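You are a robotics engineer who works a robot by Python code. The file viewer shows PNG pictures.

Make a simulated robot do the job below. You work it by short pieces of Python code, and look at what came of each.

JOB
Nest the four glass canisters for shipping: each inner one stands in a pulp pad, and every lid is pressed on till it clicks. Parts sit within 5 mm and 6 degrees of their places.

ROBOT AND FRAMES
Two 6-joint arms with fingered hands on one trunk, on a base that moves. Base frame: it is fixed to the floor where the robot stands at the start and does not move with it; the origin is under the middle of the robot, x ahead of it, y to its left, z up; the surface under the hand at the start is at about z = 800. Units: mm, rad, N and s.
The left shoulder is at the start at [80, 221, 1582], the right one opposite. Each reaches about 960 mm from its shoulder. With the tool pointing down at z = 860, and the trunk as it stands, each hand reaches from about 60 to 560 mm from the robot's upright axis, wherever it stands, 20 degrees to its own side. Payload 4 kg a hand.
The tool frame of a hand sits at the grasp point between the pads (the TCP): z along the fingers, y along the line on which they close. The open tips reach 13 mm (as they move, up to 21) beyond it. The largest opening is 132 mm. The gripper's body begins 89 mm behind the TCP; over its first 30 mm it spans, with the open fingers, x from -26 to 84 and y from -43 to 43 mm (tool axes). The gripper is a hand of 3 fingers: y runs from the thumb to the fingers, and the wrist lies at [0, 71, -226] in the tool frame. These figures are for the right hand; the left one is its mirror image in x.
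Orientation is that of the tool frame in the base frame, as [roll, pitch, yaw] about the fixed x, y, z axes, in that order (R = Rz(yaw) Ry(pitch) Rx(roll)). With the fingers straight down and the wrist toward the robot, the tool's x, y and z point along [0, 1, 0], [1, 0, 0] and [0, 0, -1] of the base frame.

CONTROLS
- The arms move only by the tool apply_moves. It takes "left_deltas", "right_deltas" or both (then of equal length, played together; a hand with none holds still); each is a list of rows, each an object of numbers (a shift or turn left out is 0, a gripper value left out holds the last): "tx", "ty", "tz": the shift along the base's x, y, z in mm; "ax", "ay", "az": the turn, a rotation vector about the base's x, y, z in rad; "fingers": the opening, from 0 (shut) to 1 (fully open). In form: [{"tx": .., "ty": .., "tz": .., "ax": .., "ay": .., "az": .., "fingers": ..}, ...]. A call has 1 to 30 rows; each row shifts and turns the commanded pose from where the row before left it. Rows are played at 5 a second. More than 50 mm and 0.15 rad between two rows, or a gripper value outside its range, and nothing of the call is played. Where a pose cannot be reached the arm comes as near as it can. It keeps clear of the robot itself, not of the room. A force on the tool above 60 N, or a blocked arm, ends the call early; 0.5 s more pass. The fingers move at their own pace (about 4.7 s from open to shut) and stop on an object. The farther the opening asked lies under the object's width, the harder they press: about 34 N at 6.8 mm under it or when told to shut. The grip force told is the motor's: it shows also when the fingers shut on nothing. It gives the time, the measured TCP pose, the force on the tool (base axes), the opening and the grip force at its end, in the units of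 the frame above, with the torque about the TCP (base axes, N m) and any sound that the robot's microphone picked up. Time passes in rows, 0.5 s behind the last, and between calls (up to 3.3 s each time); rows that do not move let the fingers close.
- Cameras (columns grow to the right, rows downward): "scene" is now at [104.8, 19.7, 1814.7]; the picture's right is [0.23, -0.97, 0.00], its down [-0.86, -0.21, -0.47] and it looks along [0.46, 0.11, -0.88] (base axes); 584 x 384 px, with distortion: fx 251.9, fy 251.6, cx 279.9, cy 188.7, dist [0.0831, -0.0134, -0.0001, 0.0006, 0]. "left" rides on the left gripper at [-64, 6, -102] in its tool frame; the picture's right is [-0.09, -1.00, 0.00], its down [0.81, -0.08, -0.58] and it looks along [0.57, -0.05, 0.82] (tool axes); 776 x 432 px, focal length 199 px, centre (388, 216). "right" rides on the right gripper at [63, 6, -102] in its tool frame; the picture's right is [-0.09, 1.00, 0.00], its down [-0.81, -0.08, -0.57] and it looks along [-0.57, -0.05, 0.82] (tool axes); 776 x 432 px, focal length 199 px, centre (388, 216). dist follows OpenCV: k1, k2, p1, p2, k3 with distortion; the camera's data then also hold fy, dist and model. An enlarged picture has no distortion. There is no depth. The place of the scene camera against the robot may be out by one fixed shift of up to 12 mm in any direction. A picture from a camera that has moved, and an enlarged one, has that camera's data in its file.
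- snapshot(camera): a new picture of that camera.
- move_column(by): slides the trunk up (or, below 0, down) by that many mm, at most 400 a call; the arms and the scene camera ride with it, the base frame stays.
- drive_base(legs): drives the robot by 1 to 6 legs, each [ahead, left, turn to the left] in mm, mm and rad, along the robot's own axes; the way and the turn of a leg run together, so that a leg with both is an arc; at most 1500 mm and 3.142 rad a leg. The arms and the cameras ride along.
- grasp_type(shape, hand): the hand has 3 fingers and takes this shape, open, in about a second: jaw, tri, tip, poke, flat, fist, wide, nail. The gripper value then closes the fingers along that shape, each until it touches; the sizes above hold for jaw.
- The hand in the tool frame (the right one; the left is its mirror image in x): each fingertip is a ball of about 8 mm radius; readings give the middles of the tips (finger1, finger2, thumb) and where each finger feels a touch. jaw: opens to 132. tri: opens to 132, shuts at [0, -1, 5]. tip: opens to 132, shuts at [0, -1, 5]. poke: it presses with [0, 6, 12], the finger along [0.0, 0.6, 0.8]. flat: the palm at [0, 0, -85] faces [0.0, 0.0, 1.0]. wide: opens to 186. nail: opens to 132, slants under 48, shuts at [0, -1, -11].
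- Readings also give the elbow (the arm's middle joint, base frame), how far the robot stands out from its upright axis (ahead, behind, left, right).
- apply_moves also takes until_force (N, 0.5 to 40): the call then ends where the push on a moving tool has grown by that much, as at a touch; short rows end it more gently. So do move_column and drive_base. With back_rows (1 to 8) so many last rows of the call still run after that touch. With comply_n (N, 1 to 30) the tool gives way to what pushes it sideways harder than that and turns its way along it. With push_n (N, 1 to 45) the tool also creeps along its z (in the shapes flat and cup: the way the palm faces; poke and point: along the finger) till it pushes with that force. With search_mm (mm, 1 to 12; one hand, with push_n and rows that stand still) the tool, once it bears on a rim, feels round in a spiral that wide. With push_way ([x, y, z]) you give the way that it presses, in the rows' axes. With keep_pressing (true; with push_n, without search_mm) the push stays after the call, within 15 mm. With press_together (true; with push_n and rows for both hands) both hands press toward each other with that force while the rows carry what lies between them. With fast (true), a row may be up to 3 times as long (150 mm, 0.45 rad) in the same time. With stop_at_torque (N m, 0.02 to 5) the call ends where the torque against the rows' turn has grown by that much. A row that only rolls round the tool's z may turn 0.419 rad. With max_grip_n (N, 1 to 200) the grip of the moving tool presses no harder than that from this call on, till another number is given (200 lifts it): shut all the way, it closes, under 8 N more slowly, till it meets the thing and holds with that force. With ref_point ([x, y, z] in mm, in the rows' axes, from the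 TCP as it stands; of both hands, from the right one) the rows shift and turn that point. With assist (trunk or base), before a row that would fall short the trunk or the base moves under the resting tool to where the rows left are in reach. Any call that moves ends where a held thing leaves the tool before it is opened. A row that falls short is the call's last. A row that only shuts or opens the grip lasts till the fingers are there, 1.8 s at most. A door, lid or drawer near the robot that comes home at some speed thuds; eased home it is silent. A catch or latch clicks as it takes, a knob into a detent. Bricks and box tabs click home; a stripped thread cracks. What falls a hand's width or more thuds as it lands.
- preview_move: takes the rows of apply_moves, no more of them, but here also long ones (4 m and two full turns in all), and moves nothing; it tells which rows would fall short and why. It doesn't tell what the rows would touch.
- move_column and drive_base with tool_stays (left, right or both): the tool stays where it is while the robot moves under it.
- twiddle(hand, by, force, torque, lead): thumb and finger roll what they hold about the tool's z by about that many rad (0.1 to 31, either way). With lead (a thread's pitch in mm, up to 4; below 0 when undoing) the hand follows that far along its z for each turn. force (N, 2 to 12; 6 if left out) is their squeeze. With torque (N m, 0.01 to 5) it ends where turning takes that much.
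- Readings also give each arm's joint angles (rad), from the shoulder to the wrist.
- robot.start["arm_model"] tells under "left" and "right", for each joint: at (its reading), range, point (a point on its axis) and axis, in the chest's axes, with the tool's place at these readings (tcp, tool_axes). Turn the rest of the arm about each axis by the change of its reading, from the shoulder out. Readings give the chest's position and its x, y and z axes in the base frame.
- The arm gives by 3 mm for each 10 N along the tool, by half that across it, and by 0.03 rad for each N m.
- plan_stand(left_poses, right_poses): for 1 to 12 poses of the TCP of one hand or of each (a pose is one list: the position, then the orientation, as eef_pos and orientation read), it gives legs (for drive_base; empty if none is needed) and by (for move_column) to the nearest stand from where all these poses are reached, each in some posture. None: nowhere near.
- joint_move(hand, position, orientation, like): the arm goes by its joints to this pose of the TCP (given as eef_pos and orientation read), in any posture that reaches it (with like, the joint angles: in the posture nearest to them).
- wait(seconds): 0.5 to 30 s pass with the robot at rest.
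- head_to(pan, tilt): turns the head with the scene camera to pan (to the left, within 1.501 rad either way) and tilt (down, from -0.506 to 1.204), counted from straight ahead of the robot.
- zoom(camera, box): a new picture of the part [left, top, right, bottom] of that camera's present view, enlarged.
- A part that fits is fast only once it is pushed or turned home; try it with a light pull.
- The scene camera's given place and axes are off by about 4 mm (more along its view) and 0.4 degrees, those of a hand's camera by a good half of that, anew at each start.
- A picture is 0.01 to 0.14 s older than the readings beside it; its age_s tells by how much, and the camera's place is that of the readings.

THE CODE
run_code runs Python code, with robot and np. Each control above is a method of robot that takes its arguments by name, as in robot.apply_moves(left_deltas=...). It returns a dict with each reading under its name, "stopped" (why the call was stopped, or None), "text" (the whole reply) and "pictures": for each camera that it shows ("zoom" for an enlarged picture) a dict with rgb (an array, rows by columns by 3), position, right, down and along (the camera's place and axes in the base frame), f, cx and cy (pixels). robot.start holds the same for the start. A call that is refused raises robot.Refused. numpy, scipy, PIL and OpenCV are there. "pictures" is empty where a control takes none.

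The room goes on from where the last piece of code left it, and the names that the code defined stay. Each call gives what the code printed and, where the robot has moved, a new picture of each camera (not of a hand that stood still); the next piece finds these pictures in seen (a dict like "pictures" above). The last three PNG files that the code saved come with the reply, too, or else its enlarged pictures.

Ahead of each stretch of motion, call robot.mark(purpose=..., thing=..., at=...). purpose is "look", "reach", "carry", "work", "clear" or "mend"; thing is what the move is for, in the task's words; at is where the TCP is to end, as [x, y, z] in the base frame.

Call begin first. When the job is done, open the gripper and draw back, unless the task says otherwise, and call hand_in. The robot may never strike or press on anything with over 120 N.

Request:
begin()

```text
The code runs in /workdir/runs/start0.
time_s: 0.0
left_eef_pos: [442.1, 594.1, 986.1]
left_orientation: [-3.139, 0.003, 1.57]
left_contact_force: [-0.1, -1.2, 0.0]
left_torque: [-0.01, -0.02, -0.01]
left_width: 131.9
left_grasp_force: 0.0
left_shape: jaw
left_fingertips: [[-11.5, 73.9, 4.8], [11.5, 74.3, 5.1], [-0.3, -74.9, 3.5]]
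left_joint angles: [0.712, 0.559, 0.0, 0.92, -0.478, -1.995, -0.796]
left_elbow: [256.2, 373.4, 1284.8]
right_eef_pos: [567.2, 1.8, 985.7]
right_orientation: [-3.139, 0.0, 1.571]
right_contact_force: [0.9, 0.9, 0.4]
right_torque: [0.0, -0.03, -0.02]
right_width: 131.9
right_grasp_force: 0.2
right_shape: jaw
right_fingertips: [[11.4, 74.4, 5.3], [-12.0, 74.2, 4.9], [-0.2, -75.4, 4.3]]
right_joint angles: [-0.379, 0.695, 0.0, 0.681, 0.267, -2.021, 0.414]
right_elbow: [331.6, -122.1, 1314.8]
trunk travel left (down, up): [-834.0, 6.0]
robot x, y, heading: [2.2, -1.2, 0.0]
stands out: [703.0, 290.0, 650.0, 311.0]
chest position: [5.4, 1.7, 1581.2]
chest axes: [[1.0, 0.0, -0.003], [0.0, 1.0, -0.0016], [0.003, 0.0016, 1.0]]
head pan, tilt: [0.236, 1.073]
at 0 s; pictures: scene, right, left
```

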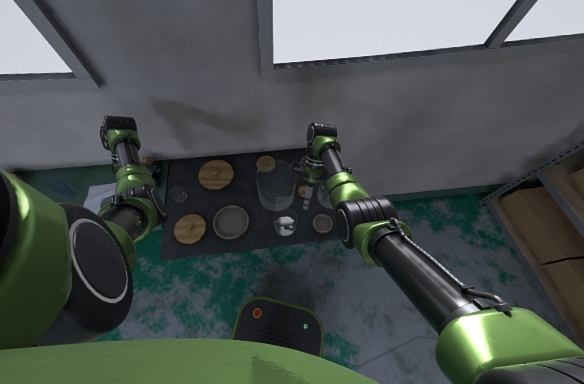

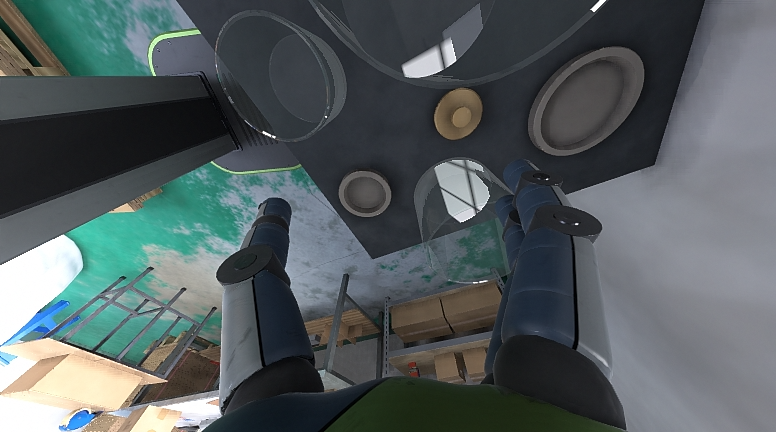

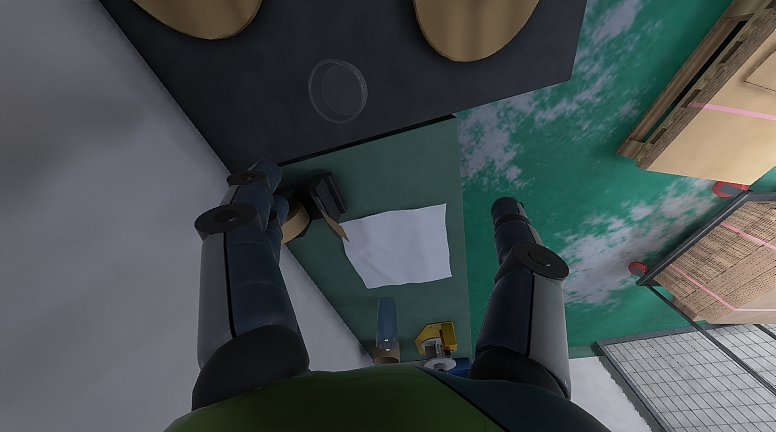

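```python
import json
print(robot.start.keys())
for k,p in robot.start['pictures'].items():
    print(k,{a:b for a,b in p.items() if a!='rgb'})
print(robot.start['arm_model'])
from PIL import Image
z=robot.zoom(camera='scene',box=[150,130,370,275])
print(z.keys()); 
p=z['pictures']['zoom']; print({a:b for a,b in p.items() if a!='rgb'},p['rgb'].shape)
Z0=p
```

```text
dict_keys(['stopped', 'text', 'time_s', 'left_eef_pos', 'left_orientation', 'left_contact_force', 'left_torque', 'left_width', 'left_grasp_force', 'left_shape', 'left_fingertips', 'left_joint angles', 'left_elbow', 'right_eef_pos', 'right_orientation', 'right_contact_force', 'right_torque', 'right_width', 'right_grasp_force', 'right_shape', 'right_fingertips', 'right_joint angles', 'right_elbow', 'trunk travel left (down, up)', 'robot x, y, heading', 'stands out', 'chest position', 'chest axes', 'head pan, tilt', 'pictures', 'arm_model'])
scene {'position': array([ 104.8,   19.7, 1814.7]), 'right': array([ 2.339e-01, -9.723e-01,  9.000e-04]), 'down': array([-0.8556, -0.2063, -0.4747]), 'along': array([ 0.4617,  0.1103, -0.8801]), 'f': 251.9, 'cx': 279.9, 'cy': 188.7, 'fy': 251.6, 'dist': array([ 0.0831, -0.0134, -0.0001,  0.0006,  0.    ]), 'model': 'radial', 'age_s': 0.026}
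right {'position': array([ 572.9,   65.6, 1087.6]), 'right': array([ 0.9957, -0.0925, -0.0014]), 'down': array([-0.0749, -0.8135,  0.5767]), 'along': array([-0.0545, -0.5741, -0.817 ]), 'f': 199.2, 'cx': 388.0, 'cy': 216.0, 'age_s': 0.039}
left {'position': array([ 449.4,  528.9, 1088.8]), 'right': array([-9.958e-01, -9.210e-02,  5.000e-04]), 'down': array([-0.0751,  0.8157,  0.5736]), 'along': array([-0.0533,  0.5711, -0.8192]), 'f': 199.2, 'cx': 388.0, 'cy': 216.0, 'age_s': 0.046}
{'left': {'at': [0.71262, 0.55851, 0.0, 0.91961, -0.47839, -1.99526, -0.7957], 'range': [[-1.8675, 1.8675], [-1.15192, 2.16421], [0.0, 0.0], [0.03491, 2.56563], [-2.86234, 2.86234], [-2.00713, 2.00713], [-3.00197, 3.00197]], 'point': [[74.9, 218.1, 104.3], [75.2, 218.3, 0.7], [120.6, 257.4, -94.5], [250.9, 369.7, -296.4], [330.8, 438.8, -343.9], [506.1, 590.2, -364.7], [461.4, 590.3, -418.5]], 'axis': [[-0.003, -0.0016, 1.0], [0.6538, -0.7567, 0.0007], [0.0, 0.0, 0.0], [0.6538, -0.7567, 0.0007], [-0.7537, -0.6512, 0.0891], [0.5496, -0.6988, -0.4579], [0.6389, -0.0016, 0.7693]], 'slides': [False, False, False, False, False, False, False], 'tcp': [436.5, 590.7, -590.6], 'tool_axes': [[0.0, 1.0, 0.0021], [1.0, 0.0, 0.0051], [0.0051, 0.0021, -1.0]]}, 'right': {'at': [-0.37874, 0.69394, 0.0, 0.68015, 0.26686, -2.02022, 0.41417], 'range': [[-1.8675, 1.8675], [-1.15192, 2.16421], [0.0, 0.0], [0.03491, 2.56563], [-2.86234, 2.86234], [-2.00713, 2.00713], [-3.00197, 3.00197]], 'point': [[74.9, -223.6, 103.6], [75.2, -223.4, 0.0], [142.3, -196.7, -86.2], [326.0, -123.5, -263.1], [419.0, -86.5, -321.3], [631.1, -2.1, -366.0], [586.3, -2.0, -419.8]], 'axis': [[0.003, 0.0016, -1.0], [0.3697, -0.9292, -0.0004], [0.0, 0.0, 0.0], [0.3697, -0.9292, -0.0004], [0.9118, 0.3629, -0.192], [0.3095, -0.9149, -0.2592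], [-0.6391, 0.0017, -0.7691]], 'slides': [False, False, False, False, False, False, False], 'tcp': [561.5, -1.6, -591.9], 'tool_axes': [[0.0, 1.0, 0.0022], [1.0, 0.0, 0.0048], [0.0048, 0.0022, -1.0]]}}
dict_keys(['stopped', 'text', '2.67 times; it has an f, cx and cy of its own', 'pictures'])
{'position': array([ 104.8,   19.7, 1814.7]), 'right': array([ 2.339e-01, -9.723e-01,  9.000e-04]), 'down': array([-0.8556, -0.2063, -0.4747]), 'along': array([ 0.4617,  0.1103, -0.8801]), 'f': 673.6, 'cx': 343.1, 'cy': 156.2, 'age_s': 0.026} (385, 584, 3)
at 0 s; pictures: 002_zoom.png
```

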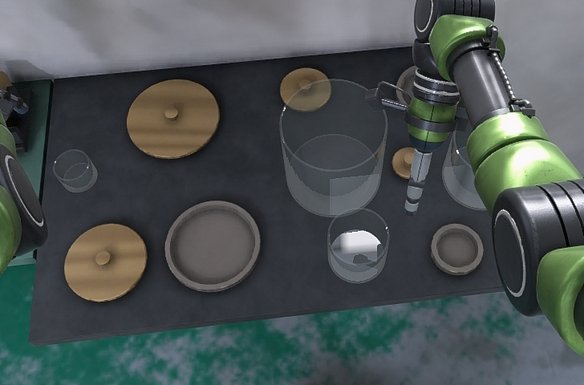

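```python
def zm(cam,box,name=None):
    z=robot.zoom(camera=cam,box=box)
    p=z['pictures']['zoom']
    if name: Image.fromarray(p['rgb']).save(name)
    return p
ZA=zm('scene',[160,150,260,216]); ZB=zm('scene',[160,195,260,261]); ZC=zm('scene',[245,145,345,211]); ZD=zm('scene',[255,185,355,251])
def up(p,s=2):
    im=Image.fromarray(p['rgb']); return im.resize((im.width*s,im.height*s),Image.LANCZOS)
print(ZA['rgb'].shape, ZA['f'])
def tile(ps,name,s=1,cols=2):
    ims=[up(p,s) for p in ps]
    w=max(i.width for i in ims); h=max(i.height for i in ims)
    rows=(len(ims)+cols-1)//cols
    out=Image.new('RGB',(w*cols,h*rows))
    for k,i in enumerate(ims): out.paste(i,((k%cols)*w,(k//cols)*h))
    out.save(name)
tile([ZA,ZC,ZB,ZD],'t1.png')
```

```text
(385, 584, 3) 1469.5
at 0 s; pictures: t1.png
```

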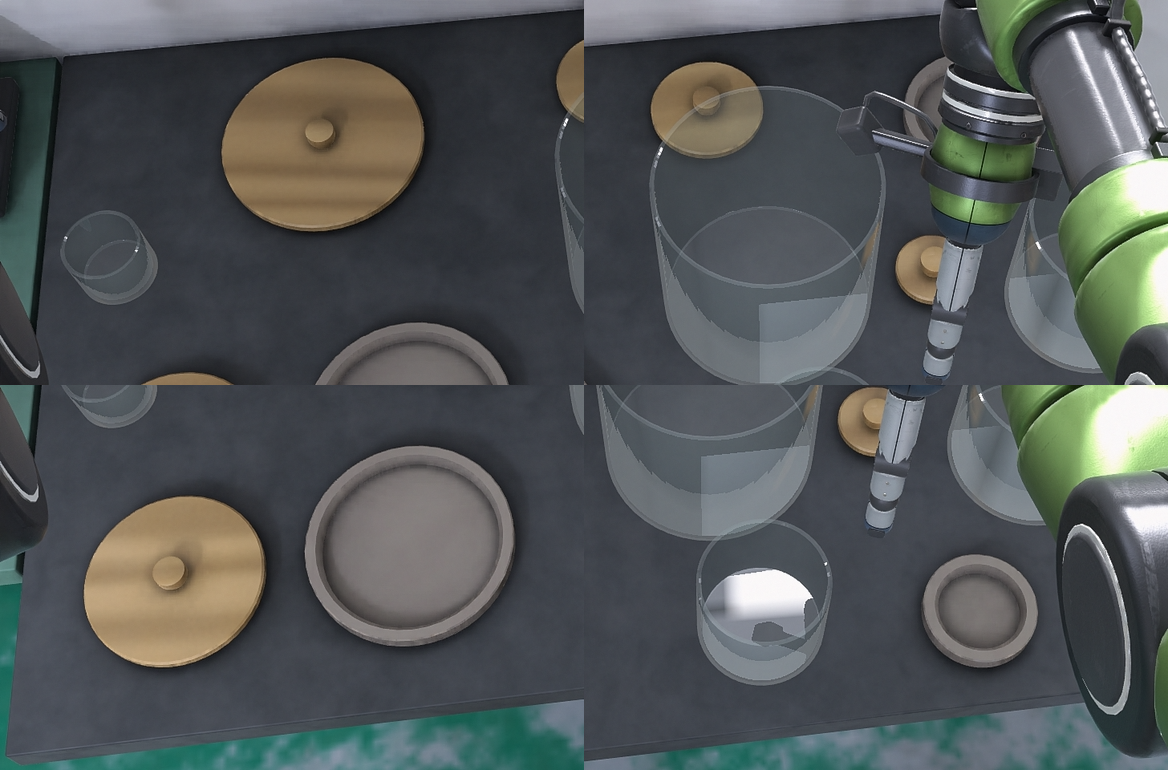

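```python
RA=zm('right',[200,0,460,150]); RB=zm('right',[420,30,680,180]); RC=zm('right',[320,140,580,290]); RD=zm('right',[290,0,640,195])
print(RA['rgb'].shape,RA['f'])
tile([RA,RB,RC,RD],'t2.png')
LA=zm('left',[280,40,420,140]); LB=zm('left',[110,0,330,122]); LC=zm('left',[380,0,600,122]); LD=zm('left',[270,150,500,300])
tile([LA,LB,LC,LD],'t3.png')
```

```text
(432, 776, 3) 573.8
at 0 s; pictures: t2.png, t3.png
```

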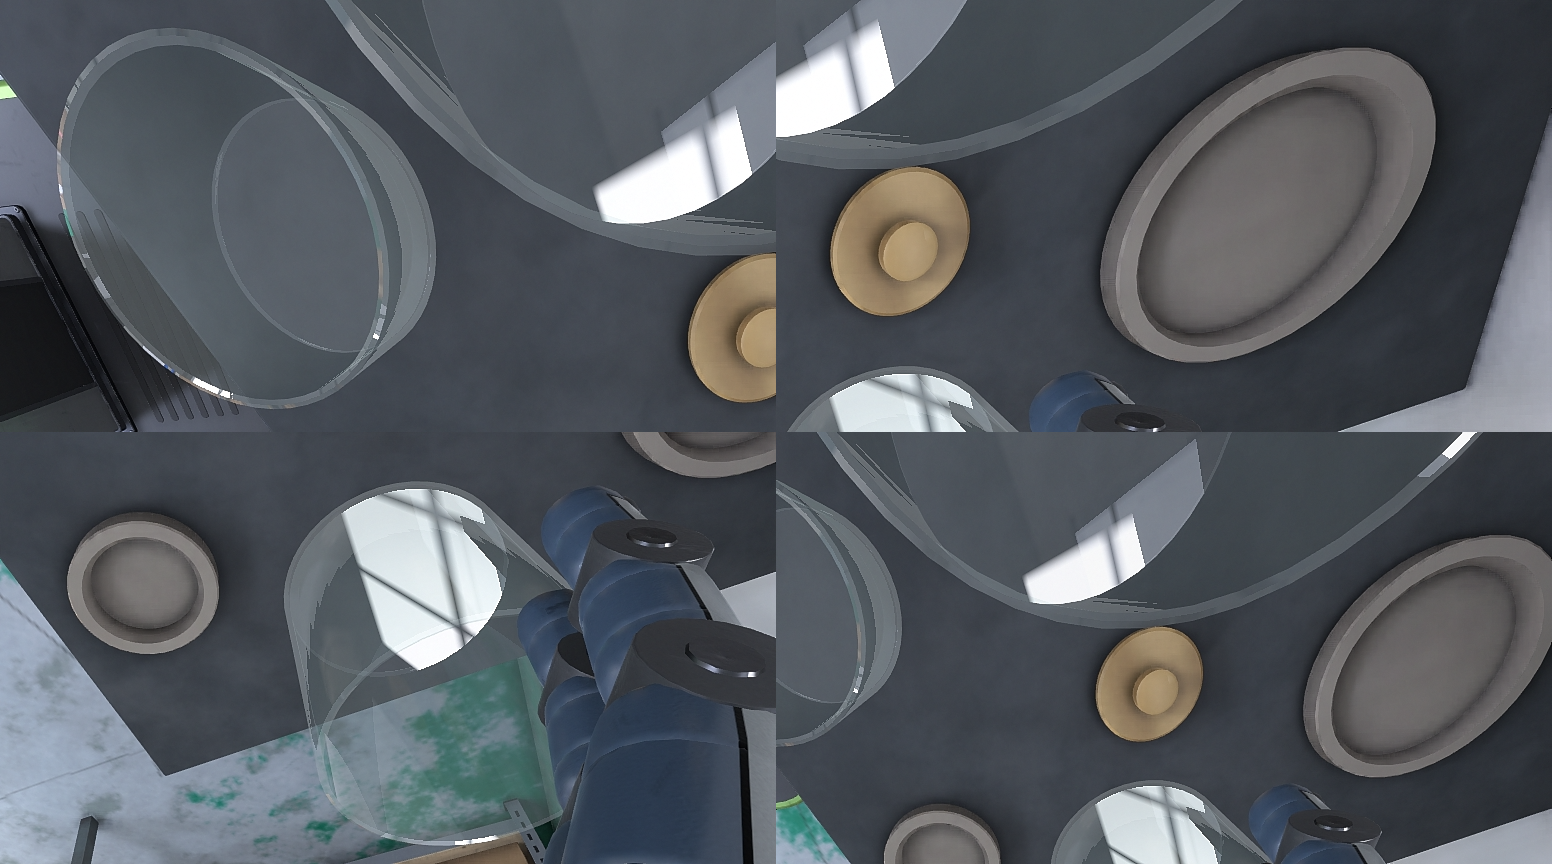

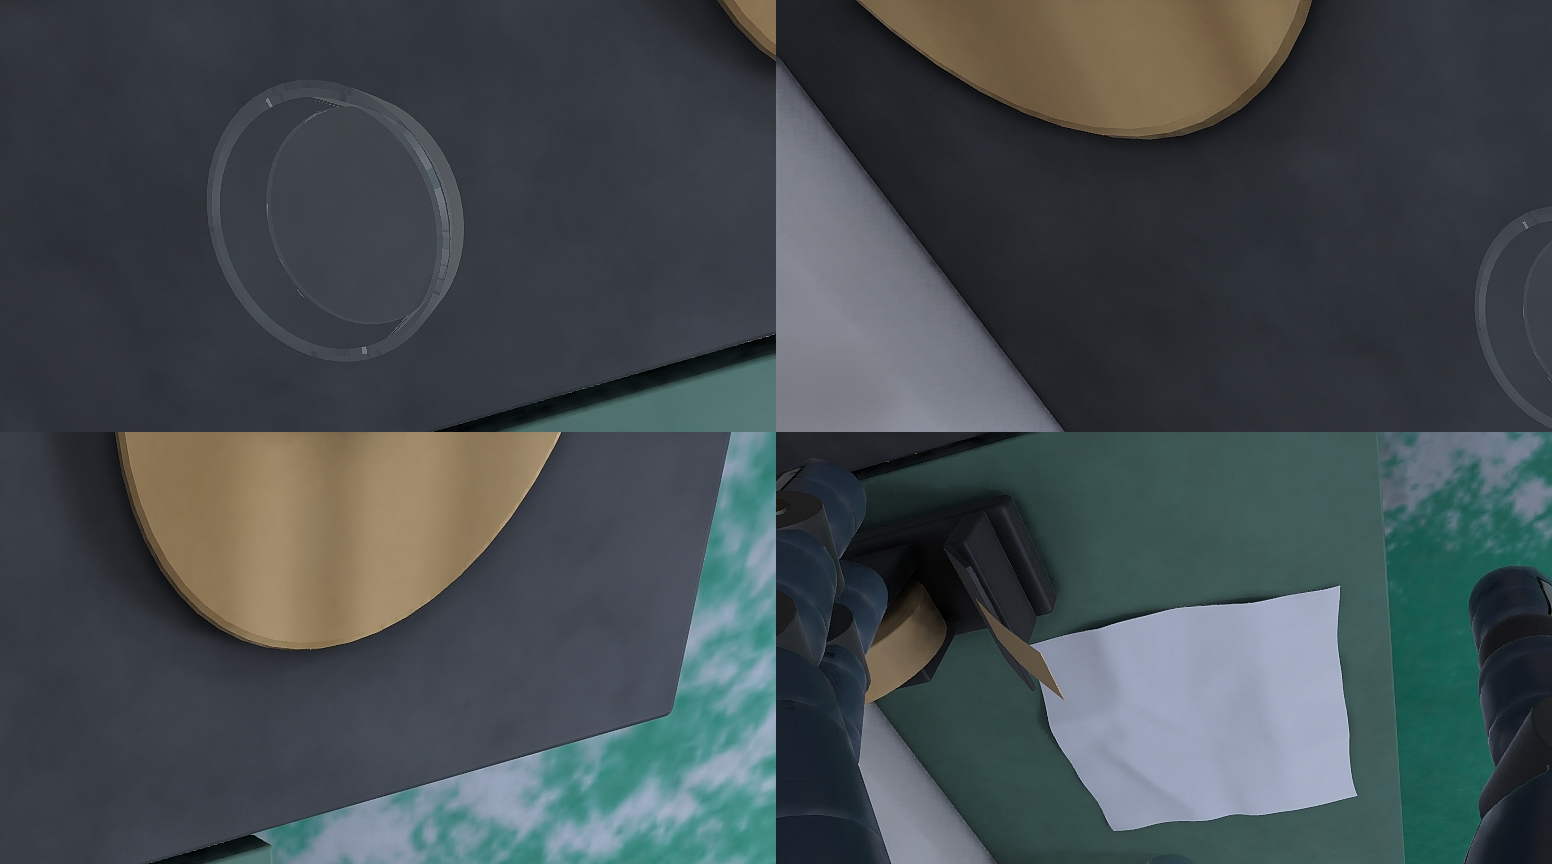

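```python
import cv2
from scipy.optimize import least_squares
from scipy.ndimage import map_coordinates, gaussian_filter
def ray(p,uv):
    uv=np.atleast_2d(np.array(uv,float))
    d=p['along'][None]+((uv[:,0]-p['cx'])/p['f'])[:,None]*p['right'][None]+((uv[:,1]-p['cy'])/p['f'])[:,None]*p['down'][None]
    return d
def back(p,uv,z,sh=np.zeros(3)):
    d=ray(p,uv); o=p['position']+sh
    t=(z-o[2])/d[:,2]
    return o[None]+t[:,None]*d
def proj(p,X,sh=np.zeros(3)):
    X=np.atleast_2d(np.array(X,float))-(p['position']+sh)
    zz=X@p['along']
    return np.c_[p['cx']+p['f']*(X@p['right'])/zz, p['cy']+p['f']*(X@p['down'])/zz]
def circ(c,n=90):
    a=np.linspace(0,2*np.pi,n,endpoint=False)
    return np.c_[c[0]+c[3]*np.cos(a),c[1]+c[3]*np.sin(a),np.full(n,c[2])]
def fit2d(P):
    A=np.c_[2*P[:,0],2*P[:,1],np.ones(len(P))]; b=(P[:,:2]**2).sum(1)
    s=np.linalg.lstsq(A,b,rcond=None)[0]
    r=np.sqrt(s[2]+s[0]**2+s[1]**2)
    return np.array([s[0],s[1],P[0,2],r]), np.std(np.hypot(P[:,0]-s[0],P[:,1]-s[1])-r)
def fitmulti(obs,z0=850):
    c0,_=fit2d(back(obs[0][0],obs[0][1],z0))
    def res(c):
        out=[]
        for p,uv in obs:
            P=back(p,uv,c[2]); out+=list(np.hypot(P[:,0]-c[0],P[:,1]-c[1])-c[3])
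        return out
    r=least_squares(res,c0)
    return r.x.round(1), np.std(r.fun).round(2)
def off(pts,dx,dy): return [(a-dx,b-dy) for a,b in pts]
obs={}
obs['Arim']=[(ZC,off([(768,86),(650,185),(763,288),(886,186),(668,133),(700,273),(850,254)],584,0)),(RD,off([(818,432),(900,532),(1000,596),(1130,627),(1300,585),(1480,433)],776,432))]
obs['Crim']=[(ZD,off([(767,520),(697,585),(761,646),(832,580),(712,543),(818,540)],584,385)),(RA,[(170,29),(57,165),(100,300),(275,408),(389,285),(330,117),(90,62)])]
obs['Drim']=[(ZA,[(105,211),(61,250),(97,281),(143,243),(75,222)]),(LA,[(310,80),(207,200),(345,362),(452,235),(245,310),(410,125),(235,115)])]
obs['PDtop']=[(ZD,off([(977,554),(923,605),(983,660),(1038,609)],584,385)),(RC,off([(135,521),(67,585),(145,654),(211,592)],0,432))]
obs['LDknob']=[(ZC,off([(934,247),(920,261),(932,275),(924,251)],584,0)),(RB,off([(914,222),(883,256),(906,281),(938,247)],776,0))]
obs['LDtop']=[(ZC,off([(930,236),(896,267),(925,301),(906,245)],584,0)),(RB,off([(911,167),(831,252),(886,316),(970,226)],776,0))]
obs['Bbase']=[(ZD,off([(948,449),(965,491),(1000,517),(1036,524)],584,385)),(RC,off([(415,481),(340,505),(300,550),(285,600),(490,510)],0,432))]
for k,o in obs.items():
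    print(k,fitmulti(o))
def one(p,uv,z): 
    c,e=fit2d(back(p,uv,z)); return c.round(1),round(e,2)
print('LA',one(ZA,[(333,57),(221,155),(315,228),(423,135)],815))
print('LB',one(ZB,off([(188,496),(84,590),(163,664),(264,568)],0,385),815))
print('LC',one(ZC,off([(708,61),(651,110),(707,154),(763,107)],584,0),815))
print('PB',one(ZB,off([(418,446),(305,550),(402,642),(513,537)],0,385),815))
print('PC',one(RB,off([(1365,48),(1435,130),(1195,362),(1115,275),(1200,125),(1350,285)],776,0),815))
print('Abase',one(ZD,off([(607,455),(640,512),(710,540),(780,512),(811,450)],584,385),800))
print('Cbase',one(ZD,off([(699,630),(720,670),(762,685),(805,668),(825,630)],584,385),800))
print('table corners',back(Z0,[(30,341),(54,80)],800),back(RC,[(164,775-432)],800),back(RB,[(1466-776,388)],800),back(LC,[(671,712-432)],800))
```

```text
Arim (array([601. , 146.2, 973.8,  82.5]), np.float64(5.61))
Crim (array([471.4,  74.5, 875. ,  47.2]), np.float64(5.5))
Drim (array([491.3, 549.7, 868.4,  28.7]), np.float64(4.16))
PDtop (array([516.5, -73.8, 820.3,  40.3]), np.float64(6.33))
LDknob (array([644.6,  26.6, 831.1,  16.4]), np.float64(4.63))
LDtop (array([653.5,  22.5, 805.1,  33.3]), np.float64(5.66))
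Bbase (array([655. , -91.6, 801.6,  59.4]), np.float64(7.37))
LA (array([635.4, 451.2, 815. ,  80. ]), np.float64(0.0))
LB (array([362.9, 461.2, 815. ,  62.7]), np.float64(0.26))
LC (array([747.2, 241.8, 815. ,  45.7]), np.float64(0.05))
PB (array([428.4, 308.1, 815. ,  74.5]), np.float64(0.15))
PC (array([806.7,  10.8, 815. ,  57.2]), np.float64(0.68))
Abase (array([600.9, 154.9, 800. ,  78.3]), np.float64(0.93))
Cbase (array([469. ,  83.3, 800. ,  45.7]), np.float64(0.28))
table corners [[223.51046591 527.31843639 800.        ]
 [667.01992364 695.85291666 800.        ]] [[ 510.78936714 -243.00855309  800.        ]] [[958.96779608 -79.66922844 800.        ]] [[231.95372191 511.63681733 800.        ]]
at 0 s; pictures: none, as the robot has not moved
```

```python
from scipy.spatial.transform import Rotation as Rot
def adj(p,e):
    q=dict(p); R=Rot.from_rotvec(e[3:6]).as_matrix()
    q['position']=p['position']+e[:3]
    for k in('right','down','along'): q[k]=R@p[k]
    return q
def camid(p):
    return 0 if p['position'][2]>1600 else (1 if p['position'][1]<300 else 2)
obs['LB']=[(ZB,off([(188,496),(84,590),(163,664),(264,568)],0,385)),(LC,off([(122,432),(140,530),(200,615),(305,648),(440,593),(562,432)],0,432))]
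obs['LA']=[(ZA,[(333,57),(221,155),(315,228),(423,135)]),(LB,off([(855,0),(960,77),(1060,123),(1140,135),(1260,90),(1308,0)],776,0))]
obs['PC']=[(ZC,off([(948,57),(915,73),(904,100),(912,127),(928,142)],584,0)),(RB,off([(1365,48),(1435,130),(1195,362),(1115,275),(1200,125),(1350,285)],776,0))]
keys=list(obs)
x0=np.r_[np.zeros(18),np.concatenate([fitmulti(obs[k])[0] for k in keys])]
def res(x):
    E=x[:18].reshape(3,6); out=[]
    for i,k in enumerate(keys):
        c=x[18+4*i:22+4*i]
        for p,uv in obs[k]:
            P=back(adj(p,E[camid(p)]),uv,c[2]); out+=list((np.hypot(P[:,0]-c[0],P[:,1]-c[1])-c[3])/0.6)
    out+=list(E[0,:3]/7)+list(E[0,3:]/0.005)+list(E[1:,:3].ravel()/2)+list(E[1:,3:].ravel()/0.003)
    return out
r=least_squares(res,x0,x_scale=np.r_[np.tile([1,1,1,.001,.001,.001],3),np.ones(len(x0)-18)])
E=r.x[:18].reshape(3,6); np.set_printoptions(suppress=True,precision=4,linewidth=160)
print(E, np.std(r.fun))
for i,k in enumerate(keys): print(k,r.x[18+4*i:22+4*i].round(1))
```

```text
[[ 9.523  -9.8507 -2.9387 -0.0042  0.0005 -0.0031]
 [-2.5414  1.1145 -0.4727  0.0003 -0.0035  0.0026]
 [ 1.7641 -0.3104  0.7126  0.0001  0.0003 -0.0007]] 1.3504087298303133
Arim [606.7 137.3 967.2  78.8]
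Crim [475.6  67.5 886.7  45.6]
Drim [503.4 548.4 843.1  29.7]
PDtop [520.  -82.  816.4  40.1]
LDknob [657.5  17.  816.3  12.1]
LDtop [656.2  17.2 805.7  29.7]
Bbase [ 661.5 -101.1  800.2   62.1]
LB [372.8 445.5 811.9  62.5]
LA [643.8 434.1 813.5  79.8]
PC [797.8  14.2 824.9  54.6]
at 0 s; pictures: none, as the robot has not moved
```

```python
E0=E.copy()
def Rof(o): return Rot.from_euler('xyz',o).as_matrix()
S=robot.start
def toolcam(p,st,hand):
    R=Rof(st[hand+'_orientation']); t=np.array(st[hand+'_eef_pos'])
    q=dict(p); q['position']=R.T@(p['position']-t)
    for k in('right','down','along'): q[k]=R.T@p[k]
    return q
def gridpic(q,x,name,s=2,ys=range(-100,101,10),zs=range(-100,21,10),tips=None):
    im=np.array(up(q,s)).copy()
    for y in ys:
        P=(proj(q,[[x,y,zs[0]],[x,y,zs[-1]]])+.5)*s
        cv2.line(im,tuple(P[0].astype(int)),tuple(P[1].astype(int)),(255,255,0) if y%50==0 else (120,120,0),1,cv2.LINE_AA)
        if y%20==0: cv2.putText(im,str(y),tuple(P[1].astype(int)),0,0.4,(255,255,255),1)
    for z in zs:
        P=(proj(q,[[x,ys[0],z],[x,ys[-1],z],[x,0,z]])+.5)*s
        cv2.line(im,tuple(P[0].astype(int)),tuple(P[1].astype(int)),(255,255,0) if z%50==0 else (120,120,0),1,cv2.LINE_AA)
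        cv2.putText(im,str(z),tuple(P[2].astype(int)),0,0.4,(255,255,255),1)
    if tips is not None:
        for t in tips:
            P=(proj(q,[t])[0]+.5)*s; cv2.circle(im,tuple(P.astype(int)),3,(255,0,0),-1)
    Image.fromarray(im).save(name)
q=toolcam(S['pictures']['right'],S,'right'); print(q['position'])
gridpic(q,0,'g.png',tips=S['right_fingertips'])
H1=zm('scene',[285,115,375,215]); H2=zm('scene',[90,110,180,210])
tile([H1,H2],'h.png',s=2)
```

```text
[  63.7988    5.4488 -101.9145]
at 0 s; pictures: g.png
```

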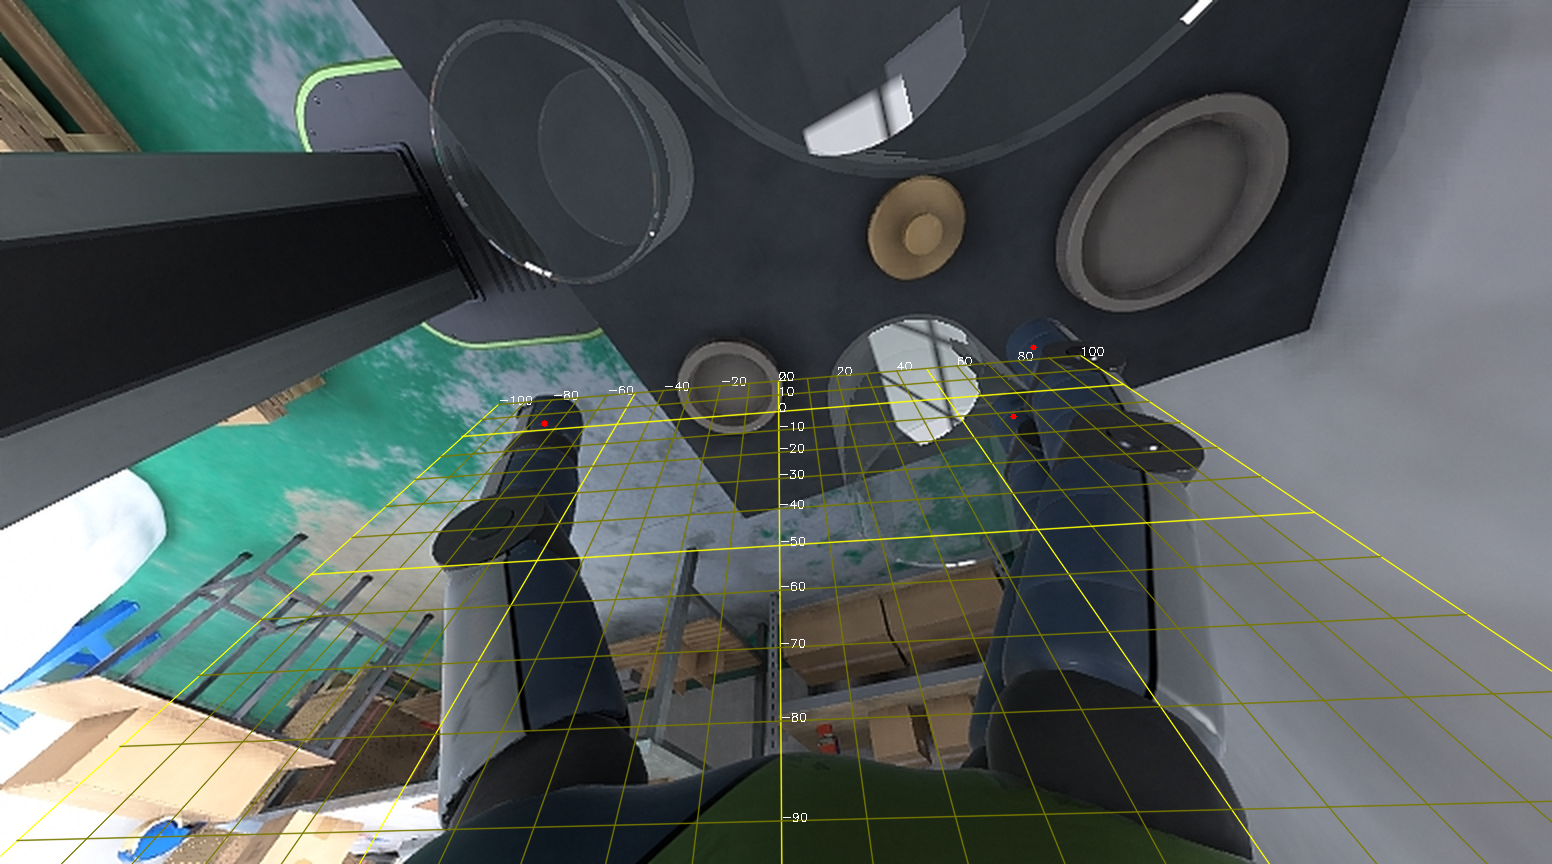

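```python
AM=robot.start['arm_model']
def fk(hand,q):
    m=AM[hand]; R=np.eye(3); t=np.zeros(3); pts=[]
    for i in range(7):
        p=np.array(m['point'][i]); a=np.array(m['axis'][i])
        pts.append(R@p+t)
        if np.linalg.norm(a)<.5: continue
        Ri=Rot.from_rotvec(a/np.linalg.norm(a)*(q[i]-m['at'][i])).as_matrix()
        t=R@(p-Ri@p)+t; R=R@Ri
    return R@np.array(m['tcp'])+t, R@np.array(m['tool_axes']).T, np.array(pts)
def Rdown(phi):
    # tool y points along azimuth phi (deg)
    a=np.radians(phi); y=np.array([np.cos(a),np.sin(a),0]); z=np.array([0,0,-1.]); return np.c_[np.cross(y,z),y,z]
idx=[0,1,3,4,5,6]
def ik(hand,P,R,chest,head,q0=None):
    Rc=Rot.from_euler('z',head).as_matrix()
    Pl=Rc.T@(np.array(P,float)-chest); Rl=Rc.T@R
    m=AM[hand]; rg=np.array(m['range'])[idx]
    q0=np.array(m['at'] if q0 is None else q0)[idx]
    def f(x):
        q=np.zeros(7); q[idx]=x; p,r,_=fk(hand,q)
        return np.r_[p-Pl,300*Rot.from_matrix(r@Rl.T).as_rotvec()]
    s=least_squares(f,np.clip(q0,rg[:,0]+1e-3,rg[:,1]-1e-3),bounds=(rg[:,0],rg[:,1]),max_nfev=60)
    q=np.zeros(7); q[idx]=s.x
    pts=(Rc@fk(hand,q)[2].T).T+chest
    return q,np.linalg.norm(s.fun),pts
U=np.array([0.938,0.347,0]); V=np.array([-0.347,0.938,0]); TH=np.arctan2(.347,.938)
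pts={'A':(607,137,990),'Ain':(607,137,822),'B':(661,-101,950),'Bin':(661,-101,840),'C':(476,67,910),'Cin':(476,67,830),'D':(503,548,865),'LA':(644,434,826),'LB':(373,446,826),'LC':(756,228,826),'LD':(657,17,826),'PB':(437,296,818),'PC':(800,12,818),'PD':(520,-82,818),'Ahigh':(607,137,1130),'Bhigh':(661,-101,1130)}
def table(chest,head,names=None):
  for hand in('right','left'):
    print(hand)
    for k in (names or pts):
        s=''
        for ph in range(-180,180,15):
            q,e,_=ik(hand,pts[k],Rdown(ph+np.degrees(TH)),chest,head,q0=np.r_[AM[hand]['at'][:4],0,-1.3,0])
            s+=('#' if e<1 else '.')+('|' if ph in(-105,-15,75) else '')
        print('%6s'%k,s)
import time; t0=time.time()
table(U*125+[0,0,1481],TH); print(time.time()-t0)
```

```text
right
     A #.####|##....|......|.#####
   Ain #.####|######|....##|######
     B ..####|......|.....#|#####.
   Bin ..####|##....|...###|#####.
     C ######|###...|......|.#####
   Cin ######|####..|......|######
     D ......|......|......|......
    LA ......|......|......|......
    LB ##...#|###...|......|......
    LC #.####|......|......|....#.
    LD ..####|####..|...###|######
    PB ##..##|######|######|######
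    PC ..####|#.....|.....#|######
    PD ..####|###...|...###|######
 Ahigh #.####|......|......|...###
 Bhigh ..#...|......|......|..###.
left
     A ...##.|......|...###|####..
   Ain ..####|##....|######|####..
     B ......|......|....##|##....
   Bin ......|......|......|......
     C ..###.|......|..####|###...
   Cin .#####|......|######|###...
     D #..###|####..|.....#|######
    LA ...###|#.....|.....#|######
    LB #..###|####..|.....#|######
    LC ......|......|......|...##.
    LD ......|......|.....#|###...
    PB ...###|##....|...###|#####.
    PC ......|......|......|......
    PD .###..|......|.#####|##....
 Ahigh ......|......|.....#|###...
 Bhigh ...##.|......|######|##....
12.120360374450684
at 0 s; pictures: none, as the robot has not moved
```

```python
def table(chest,head,names=None,hands=('right',)):
  for hand in hands:
    for k in (names or pts):
        s=''
        for ph in range(-180,-59,10):
            q,e,_=ik(hand,pts[k],Rdown(ph+np.degrees(TH)),chest,head,q0=np.r_[AM[hand]['at'][:4],0,-1.3,0])
            s+=('#' if e<1 else '.')+('|' if ph in(-160,-130,-100) else '')
        q,e,pp=ik(hand,pts[k],Rdown(-120+np.degrees(TH)),chest,head,q0=np.r_[AM[hand]['at'][:4],0,-1.3,0])
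        print('%6s'%k,s,q.round(2),round(e,1),pp[3].round())
for u,v,z,h in[(130,100,1481,TH),(150,120,1481,TH),(130,150,1481,0)]:
    print(u,v,z,h,U*u+V*v); table(U*u+V*v+[0,0,z],h)
ZS=zm('scene',[200,250,380,370])
print(back(ZS,[(260,150)],250))
```

```text
130 100 1481 0.3543236545298682 [ 87.24 138.91   0.  ]
     A ...|###|###|#... [ 0.05  0.03  0.    1.97  0.61 -1.63  2.19] 0.0 [ 283.  -29. 1107.]
   Ain #..|###|###|#### [ 0.05 -0.    0.    1.51  0.65 -1.23  1.9 ] 0.0 [ 271.  -33. 1106.]
     B ...|###|##.|.... [ 0.65  0.15  0.    1.71  0.73 -1.87  1.66] 0.0 [ 325.  -71. 1116.]
   Bin ..#|###|###|##.. [ 0.65  0.14  0.    1.39  0.69 -1.63  1.45] 0.0 [ 324.  -71. 1115.]
     C ...|###|###|##.. [ 0.18 -0.4   0.    2.12  0.65 -1.47  1.94] 0.0 [ 126.  -63. 1121.]
   Cin #..|###|###|#### [ 0.18 -0.39  0.    1.88  0.68 -1.29  1.79] 0.0 [ 131.  -62. 1119.]
     D ###|..#|###|#... [-0.76  0.65  0.    0.69  0.29 -0.68  2.69] 0.0 [ 349.  187. 1206.]
    LA ...|...|.#.|.... [-0.45  0.91  0.    0.03  0.86 -0.5   1.86] 4.3 [ 458.  185. 1281.]
    LB ###|...|###|#### [-0.93  0.17  0.    1.31  0.11 -0.8   2.97] 0.0 [ 265.   53. 1118.]
    LC #..|###|###|.... [-0.02  0.55  0.    0.74  0.7  -1.01  1.82] 0.0 [ 448.   41. 1182.]
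    LD ...|###|###|#### [ 0.38  0.09  0.    1.42  0.69 -1.43  1.64] 0.0 [ 306.  -45. 1111.]
    PB ###|..#|###|#### [-0.61 -0.13  0.    1.63  0.36 -0.89  2.56] 0.0 [ 231.  -51. 1104.]
    PC ..#|###|##.|.... [ 0.38  0.6   0.    0.63  0.74 -1.22  1.45] 0.0 [ 478.  -50. 1193.]
    PD ...|###|###|##.. [ 0.73 -0.22  0.    1.72  0.68 -1.65  1.36] 0.0 [ 194.  -27. 1107.]
 Ahigh ...|###|#..|.... [ 0.05  0.23  0.    2.19  0.67 -1.96  2.45] 0.0 [ 352.   -8. 1124.]
 Bhigh ...|#..|...|.... [ 0.63  0.25  0.    2.03  0.85 -2.01  2.01] 58.8 [ 361.  -79. 1127.]
150 120 1481 0.3543236545298682 [ 99.06 164.61   0.  ]
     A ...|###|###|#... [ 0.11 -0.02  0.    2.02  0.63 -1.66  2.15] 0.0 [ 279.  -10. 1105.]
   Ain ...|###|###|#### [ 0.11 -0.05  0.    1.57  0.66 -1.27  1.86] 0.0 [ 266.  -14. 1105.]
     B ...|###|#..|.... [ 0.72  0.14  0.    1.71  0.73 -1.91  1.61] 0.0 [ 333.  -50. 1115.]
   Bin ..#|###|###|##.. [ 0.72  0.14  0.    1.4   0.68 -1.67  1.4 ] 0.0 [ 331.  -49. 1115.]
     C ...|###|###|##.. [ 0.28 -0.45  0.    2.15  0.67 -1.53  1.84] 0.0 [ 121.  -27. 1126.]
   Cin ...|###|###|#### [ 0.28 -0.43  0.    1.91  0.69 -1.35  1.7 ] 0.0 [ 128.  -26. 1124.]
     D ###|...|###|#### [-0.76  0.52  0.    0.91  0.26 -0.77  2.73] 0.0 [ 344.  179. 1175.]
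    LA ###|.##|###|#... [-0.43  0.53  0.    0.78  0.55 -0.79  2.23] 0.0 [ 405.  138. 1177.]
    LB ###|...|###|#### [-0.94  0.09  0.    1.42  0.1  -0.81  2.99] 0.0 [ 268.   51. 1111.]
    LC #..|###|###|##.. [ 0.01  0.46  0.    0.89  0.69 -1.08  1.83] 0.0 [ 437.   49. 1163.]
    LD ...|###|###|#### [ 0.44  0.06  0.    1.45  0.7  -1.47  1.6 ] 0.0 [ 307.  -23. 1109.]
    PB ###|..#|###|#### [-0.59 -0.2   0.    1.69  0.37 -0.89  2.54] 0.0 [ 226.  -48. 1106.]
    PC ..#|###|###|.... [ 0.43  0.54  0.    0.73  0.73 -1.28  1.45] 0.0 [ 473.  -35. 1180.]
    PD ..#|###|###|#... [ 0.83 -0.22  0.    1.72  0.66 -1.71  1.29] 0.0 [ 207.    3. 1107.]
 Ahigh ...|###|#..|.... [ 0.11  0.19  0.    2.25  0.7  -2.    2.43] 0.0 [ 352.    8. 1120.]
 Bhigh ...|#..|...|.... [ 0.69  0.22  0.    2.05  0.86 -2.01  1.96] 70.0 [ 361.  -57. 1124.]
130 150 1481 0 [ 69.89 185.81   0.  ]
     A .##|###|###|##.. [-0.23  0.25  0.    1.69  0.63 -1.62  2.11] 0.0 [ 271.   -8. 1127.]
   Ain .##|###|###|#### [-0.23  0.24  0.    1.21  0.68 -1.23  1.8 ] 0.0 [ 269.   -9. 1126.]
     B .##|###|###|.... [ 0.26  0.39  0.    1.37  0.71 -1.77  1.62] 0.0 [ 318.  -83. 1149.]
   Bin .##|###|###|#### [ 0.26  0.42  0.    0.99  0.69 -1.51  1.4 ] 0.0 [ 328.  -85. 1155.]
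     C .##|###|###|##.. [-0.11 -0.16  0.    1.93  0.67 -1.55  1.91] 0.0 [ 123.  -39. 1105.]
   Cin .##|###|###|#### [-0.11 -0.16  0.    1.69  0.68 -1.37  1.76] 0.0 [ 126.  -39. 1105.]
     D ...|...|...|.... [-0.98  0.9   0.    0.21  0.56 -0.51  2.31] 11.2 [ 322.  227. 1279.]
    LA ...|...|...|.... [-0.7   0.86  0.    0.21  0.8  -0.6   1.87] 37.7 [ 383.  160. 1265.]
    LB #..|..#|###|#### [-1.09  0.25  0.    1.2   0.28 -0.8   2.71] 0.0 [ 206.   79. 1128.]
    LC ...|...|...|.... [-0.32  0.86  0.    0.21  0.84 -0.83  1.55] 36.0 [ 438.   60. 1265.]
    LD .##|###|###|#### [ 0.03  0.36  0.    1.05  0.71 -1.36  1.57] 0.0 [ 314.  -42. 1144.]
    PB #..|.##|###|#### [-0.76  0.02  0.    1.47  0.49 -0.96  2.32] 0.0 [ 179.   -6. 1107.]
    PC ...|...|...|.... [ 0.03  0.86  0.    0.21  0.81 -1.03  1.29] 48.3 [ 454.  -45. 1265.]
    PD .##|###|###|##.. [ 0.31  0.01  0.    1.49  0.69 -1.6   1.42] 0.0 [ 186.  -49. 1106.]
 Ahigh .##|###|##.|.... [-0.23  0.41  0.    1.9   0.68 -1.91  2.34] 0.0 [ 325.    5. 1152.]
 Bhigh .##|##.|...|.... [ 0.25  0.51  0.    1.67  0.82 -2.01  1.95] 29.6 [ 355.  -91. 1173.]
[[258.3548  55.058  250.    ]]
at 0 s; pictures: 017_zoom.png
```

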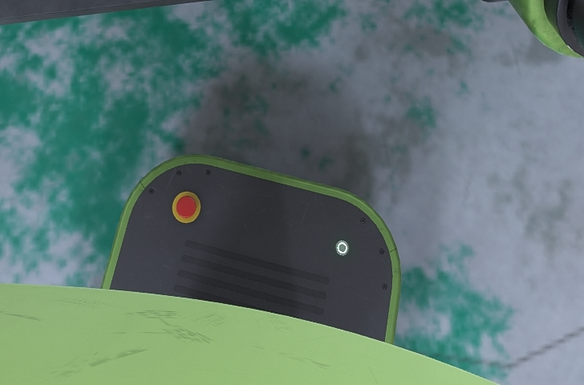

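```python
def scan(hand,P,chest,head,phis,q0=None):
    s=''
    for ph in phis:
        q,e,_=ik(hand,P,Rdown(ph),chest,head,q0=np.r_[AM[hand]['at'][:4],0,-1.3,0])
        s+=('#' if e<1 else '.')+('|' if (ph+10)%90==0 else '')
    return s
for ch,h in [((5,2,1581),0),((5,2,1540),0),(U*160+V*100+[0,0,1500],TH),(U*160+V*100+[0,0,1540],TH),(U*190+V*100+[0,0,1540],TH)]:
    print(ch)
    for k in (['PD','C','Cin'] if h==0 else pts):
        print('%6s'%k,scan('right',pts[k],np.array(ch,float),h,range(-180,10 if h else 180,10)))
print(back(LD,[(1005-776,495-432),(1055-776,605-432),(870-776,690-432),(940-776,680-432)],790))
print(back(LD,[(970-776,515-432),(1030-776,680-432),(1063-776,700-432)],880))
```

```text
(5, 2, 1581)
    PD ##.######|####.....|.........|.########|
     C ###..####|#########|#########|#########|
   Cin ###.#####|####.....|.........|....#####|
(5, 2, 1540)
    PD ##.######|########.|.....####|#########|
     C ###..####|#########|#......##|#########|
   Cin ###.#####|########.|.........|#########|
[ 115.38  149.32 1500.  ]
     A ##...####|####.....|.
   Ain ###..####|#########|.
     B .....####|#........|.
   Bin ....#####|####.....|.
     C ###..####|#####....|.
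   Cin ###..####|#######..|.
     D .####...#|####.....|.
    LA #..##.#.#|##.......|.
    LB #####....|#########|#
    LC ###..####|####.....|.
    LD #....####|#######..|.
    PB #####..##|#########|#
    PC #...#####|##.......|.
    PD ....#####|####.....|.
 Ahigh ##...####|.........|.
 Bhigh .....#...|.........|.
[ 115.38  149.32 1540.  ]
     A ###..####|####.....|.
   Ain ###..####|#########|#
     B .....####|##.......|.
   Bin ...######|#########|#
     C ###..####|######...|.
   Cin ###..####|#########|.
     D ........#|#........|.
    LA .........|.........|.
    LB ######...|#########|#
    LC ###..####|#........|.
    LD #...#####|#########|#
    PB #####..##|#########|#
    PC #....###.|.........|.
    PD ....#####|#######..|.
 Ahigh ##...####|#........|.
 Bhigh .....##..|.........|.
[ 143.52  159.73 1540.  ]
     A ###..####|####.....|.
   Ain ###..####|#########|#
     B .....####|#........|.
   Bin ...######|#######..|.
     C ###..####|######...|.
   Cin ###..####|#########|#
     D ...##...#|###......|.
    LA .####.###|#........|.
    LB ######...|#########|#
    LC ###..####|###......|.
    LD #...#####|#########|#
    PB #####..##|#########|#
    PC #...#####|##.......|.
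    PD ....#####|#######..|#
 Ahigh ##...####|#........|.
 Bhigh .....##..|.........|.
[[529.6554 660.6569 790.    ]
 [504.0683 730.9827 790.    ]
 [633.4536 813.6295 790.    ]
 [583.9    799.9282 790.    ]]
[[519.7902 630.629  880.    ]
 [500.5678 714.3515 880.    ]
 [485.084  725.8747 880.    ]]
at 0 s; pictures: none, as the robot has not moved
```

```python
from scipy.interpolate import PchipInterpolator
ST=dict(robot.start)
def upd(r):
    for k,v in r.items():
        if k not in('pictures',): ST[k]=v
    return r
def pose(hand='right'): return np.array(ST[hand+'_eef_pos'],float),Rof(ST[hand+'_orientation'])
def phi_of(R): return np.degrees(np.arctan2(R[1,1],R[0,1]))
def path(way,R1=None,n=None,fingers=None,hand='right',step=35,rspan=(0,1),fspan=(0,0),start=None,ease=True):
    p0,R0=pose(hand) if start is None else start
    W=np.array([p0]+[np.array(w,float) for w in way])
    d=np.r_[0,np.cumsum(np.maximum(np.linalg.norm(np.diff(W,axis=0),axis=1),1e-3))]
    f=PchipInterpolator(d/d[-1],W)
    rv=np.zeros(3) if R1 is None else Rot.from_matrix(R1@R0.T).as_rotvec()
    k=1.3 if ease else 1
    if n is None: n=int(max(2,np.ceil(k*d[-1]/step),np.ceil(k*np.linalg.norm(rv)/0.145/(rspan[1]-rspan[0]))))
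    t=np.linspace(0,1,n+1)
    es=(lambda t: t-0.28*np.sin(2*np.pi*t)/(2*np.pi)) if ease else (lambda t:t)
    P=f(es(t)); s=es(np.clip((t-rspan[0])/(rspan[1]-rspan[0]),0,1))
    rows=[]
    for i in range(n):
        dp=P[i+1]-P[i]; da=rv*(s[i+1]-s[i])
        r=dict(tx=float(dp[0]),ty=float(dp[1]),tz=float(dp[2]),ax=float(da[0]),ay=float(da[1]),az=float(da[2]))
        if fingers is not None and t[i]>=fspan[0]: r['fingers']=float(fingers)
        rows.append(r)
    return rows
def show(r,hand='right'):
    print('stopped:',r['stopped'])
    for k in('eef_pos','orientation','contact_force','torque','width','grasp_force','fingertips','joint angles'): print(' ',k,r.get(hand+'_'+k))
    for k in r:
        if k not in robot.start: print('  *',k,r[k])
def mv(rows,hand='right',**kw):
    r=upd(robot.apply_moves(**{hand+'_deltas':rows},**kw)); show(r,hand); return r
rows=path([(535,-55,1000),(520,-82,965),(520,-82,880)],Rdown(-145),n=24,fingers=0.17,rspan=(0.03,1))
print(robot.preview_move(right_deltas=rows)['text'])
robot.mark(purpose='reach',thing='smallest pulp pad',at=[520,-82,880])
r=mv(rows)
print(r['text'])
```

```text
right hand would fall short: row 1, 2, 3, 4 (row 1: joint 5 at its end (1 is at the shoulder); short by 8.0 mm and 0.017 rad; another posture of the arm reaches the last pose; with assist the robot looks for a place from which the rows are in reach)
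right fingertips at the last pose, as now bent (base frame): [[465.0, -136.0, 877.0], [451.0, -116.0, 877.0], [580.0, -41.0, 878.0]]
stopped: None
  eef_pos [567.2, 1.6, 985.5]
  orientation [-3.139, 0.0, 1.571]
  contact_force [-0.1, -0.2, 0.0]
  torque [0.03, 0.01, -0.02]
  width 80.2
  grasp_force 0.0
  fingertips [[11.6, 46.3, 5.2], [-11.7, 47.2, 4.9], [0.5, -48.8, 4.3]]
  joint angles [-0.379, 0.696, 0.0, 0.677, 0.267, -2.019, 0.414]
  * right hand out of reach, approached as far as the arm can row 1 (row 1: joint 5 at its end (1 is at the shoulder); short by 7.0 mm and 0.017 rad)
  * right joints allow a turn about the tool's z of [2.618, 0.0]
time_s: 0.9
left_eef_pos: [442.3, 593.7, 986.2]
left_orientation: [-3.139, 0.003, 1.57]
left_contact_force: [0.8, -1.2, 0.2]
left_torque: [-0.02, 0.01, -0.01]
left_width: 131.9
left_grasp_force: 0.1
left_shape: jaw
left_fingertips: [[-11.5, 73.9, 4.8], [11.5, 74.3, 5.1], [-0.3, -74.9, 3.5]]
left_joint angles: [0.712, 0.56, 0.0, 0.918, -0.478, -1.997, -0.796]
left_elbow: [256.2, 373.4, 1284.8]
right_eef_pos: [567.2, 1.6, 985.5]
right_orientation: [-3.139, 0.0, 1.571]
right_contact_force: [-0.1, -0.2, 0.0]
right_torque: [0.03, 0.01, -0.02]
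right_width: 80.2
right_grasp_force: 0.0
right_shape: jaw
right_fingertips: [[11.6, 46.3, 5.2], [-11.7, 47.2, 4.9], [0.5, -48.8, 4.3]]
right_joint angles: [-0.379, 0.696, 0.0, 0.677, 0.267, -2.019, 0.414]
right_elbow: [331.6, -122.1, 1314.8]
right hand out of reach, approached as far as the arm can: row 1 (row 1: joint 5 at its end (1 is at the shoulder); short by 7.0 mm and 0.017 rad)
right joints allow a turn about the tool's z of: [2.618, 0.0]
trunk travel left (down, up): [-834.0, 6.0]
robot x, y, heading: [2.2, -1.2, 0.0]
stands out: [703.0, 290.0, 650.0, 311.0]
chest position: [5.4, 1.7, 1581.2]
chest axes: [[1.0, 0.0, -0.003], [0.0, 1.0, -0.0016], [0.003, 0.0016, 1.0]]
head pan, tilt: [0.236, 1.073]
at 1 s; pictures: scene, right
```

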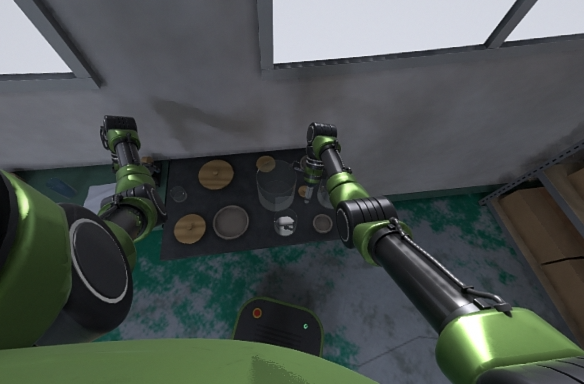

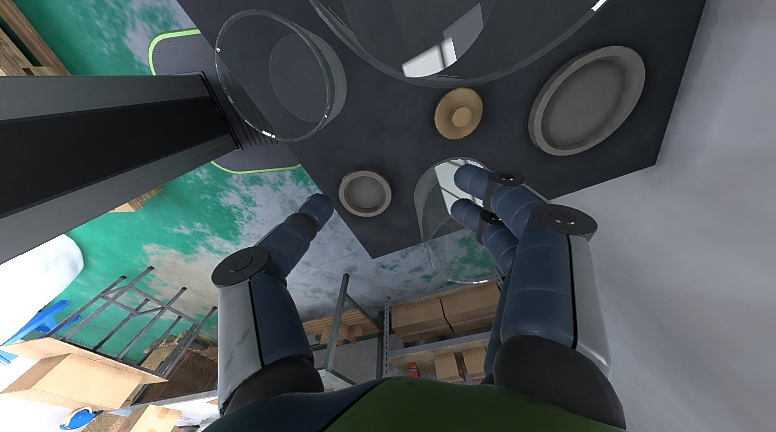

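```python
s=robot.snapshot(camera='right'); print(s['text'])
p=s['pictures']['right']
q=toolcam(p,ST,'right'); gridpic(q,0,'g.png',tips=ST['right_fingertips'])
def onx(q,uv,x):
    d=ray(q,uv); t=(x-q['position'][0])/d[:,0]; return (q['position']+t[:,None]*d).round(1)
print('thumb knuckle open',onx(q,[(246,261)],10),'now',onx(q,[(240,264)],10))
print('finger knuckles open',onx(q,[(569,220),(540,177)],22),'now',onx(q,[(565,218),(506,177)],22))
for way,rs in [([(535,-55,985),(520,-82,955),(520,-82,880)],(0.0,1)),([(530,-45,985),(520,-82,955),(520,-82,880)],(0.1,1)),([(530,-45,983),(520,-82,955),(520,-82,880)],(0.17,1))]:
    rows=path(way,Rdown(-145),n=27,fingers=0.17,rspan=rs)
    print(robot.preview_move(right_deltas=rows))
```

```text
taken
thumb knuckle open [[ 10.  -55.2 -48.4]] now [[ 10.  -56.8 -49.8]]
finger knuckles open [[ 22.   58.2 -51.9]
 [ 22.   67.6 -21.8]] now [[ 22.   57.8 -50.8]
 [ 22.   54.6 -19.1]]
{'stopped': None, 'text': 'right hand would fall short: row 2 (row 2: joint 5 at its end (1 is at the shoulder); short by 7.0 mm and 0.07 rad; another posture of the arm reaches the last pose; with assist the robot looks for a place from which the rows are in reach)\nright fingertips at the last pose, as now bent (base frame): [[507.0, -107.0, 876.0], [493.0, -87.0, 876.0], [538.0, -70.0, 878.0]]', 'right hand would fall short': 'row 2 (row 2: joint 5 at its end (1 is at the shoulder); short by 7.0 mm and 0.07 rad; another posture of the arm reaches the last pose; with assist the robot looks for a place from which the rows are in reach)', 'right fingertips at the last pose, as now bent (base frame)': [[507.0, -107.0, 876.0], [493.0, -87.0, 876.0], [538.0, -70.0, 878.0]], 'pictures': {}}
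{'stopped': None, 'text': 'right hand would fall short: row 1, 2, 3, 5 (row 1: joint 5 at its end (1 is at the shoulder); short by 5.0 mm and 0.0 rad; another posture of the arm reaches the last pose; with assist the robot looks for a place from which the rows are in reach)\nright fingertips at the last pose, as now bent (base frame): [[507.0, -107.0, 876.0], [493.0, -87.0, 876.0], [538.0, -70.0, 877.0]]', 'right hand would fall short': 'row 1, 2, 3, 5 (row 1: joint 5 at its end (1 is at the shoulder); short by 5.0 mm and 0.0 rad; another posture of the arm reaches the last pose; with assist the robot looks for a place from which the rows are in reach)', 'right fingertips at the last pose, as now bent (base frame)': [[507.0, -107.0, 876.0], [493.0, -87.0, 876.0], [538.0, -70.0, 877.0]], 'pictures': {}}
{'stopped': None, 'text': 'right hand would fall short: row 1, 2, 3, 4, 5, 7 (row 1: joint 5 at its end (1 is at the shoulder); short by 5.0 mm and 0.0 rad; another posture of the arm reaches the last pose; with assist the robot looks for a place from which the rows are in reach)\nright fingertips at the last pose, as now bent (base frame): [[507.0, -107.0, 875.0], [493.0, -87.0, 876.0], [538.0, -70.0, 877.0]]', 'right hand would fall short': 'row 1, 2, 3, 4, 5, 7 (row 1: joint 5 at its end (1 is at the shoulder); short by 5.0 mm and 0.0 rad; another posture of the arm reaches the last pose; with assist the robot looks for a place from which the rows are in reach)', 'right fingertips at the last pose, as now bent (base frame)': [[507.0, -107.0, 875.0], [493.0, -87.0, 876.0], [538.0, -70.0, 877.0]], 'pictures': {}}
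at 2 s; pictures: scene, right, g.png
```

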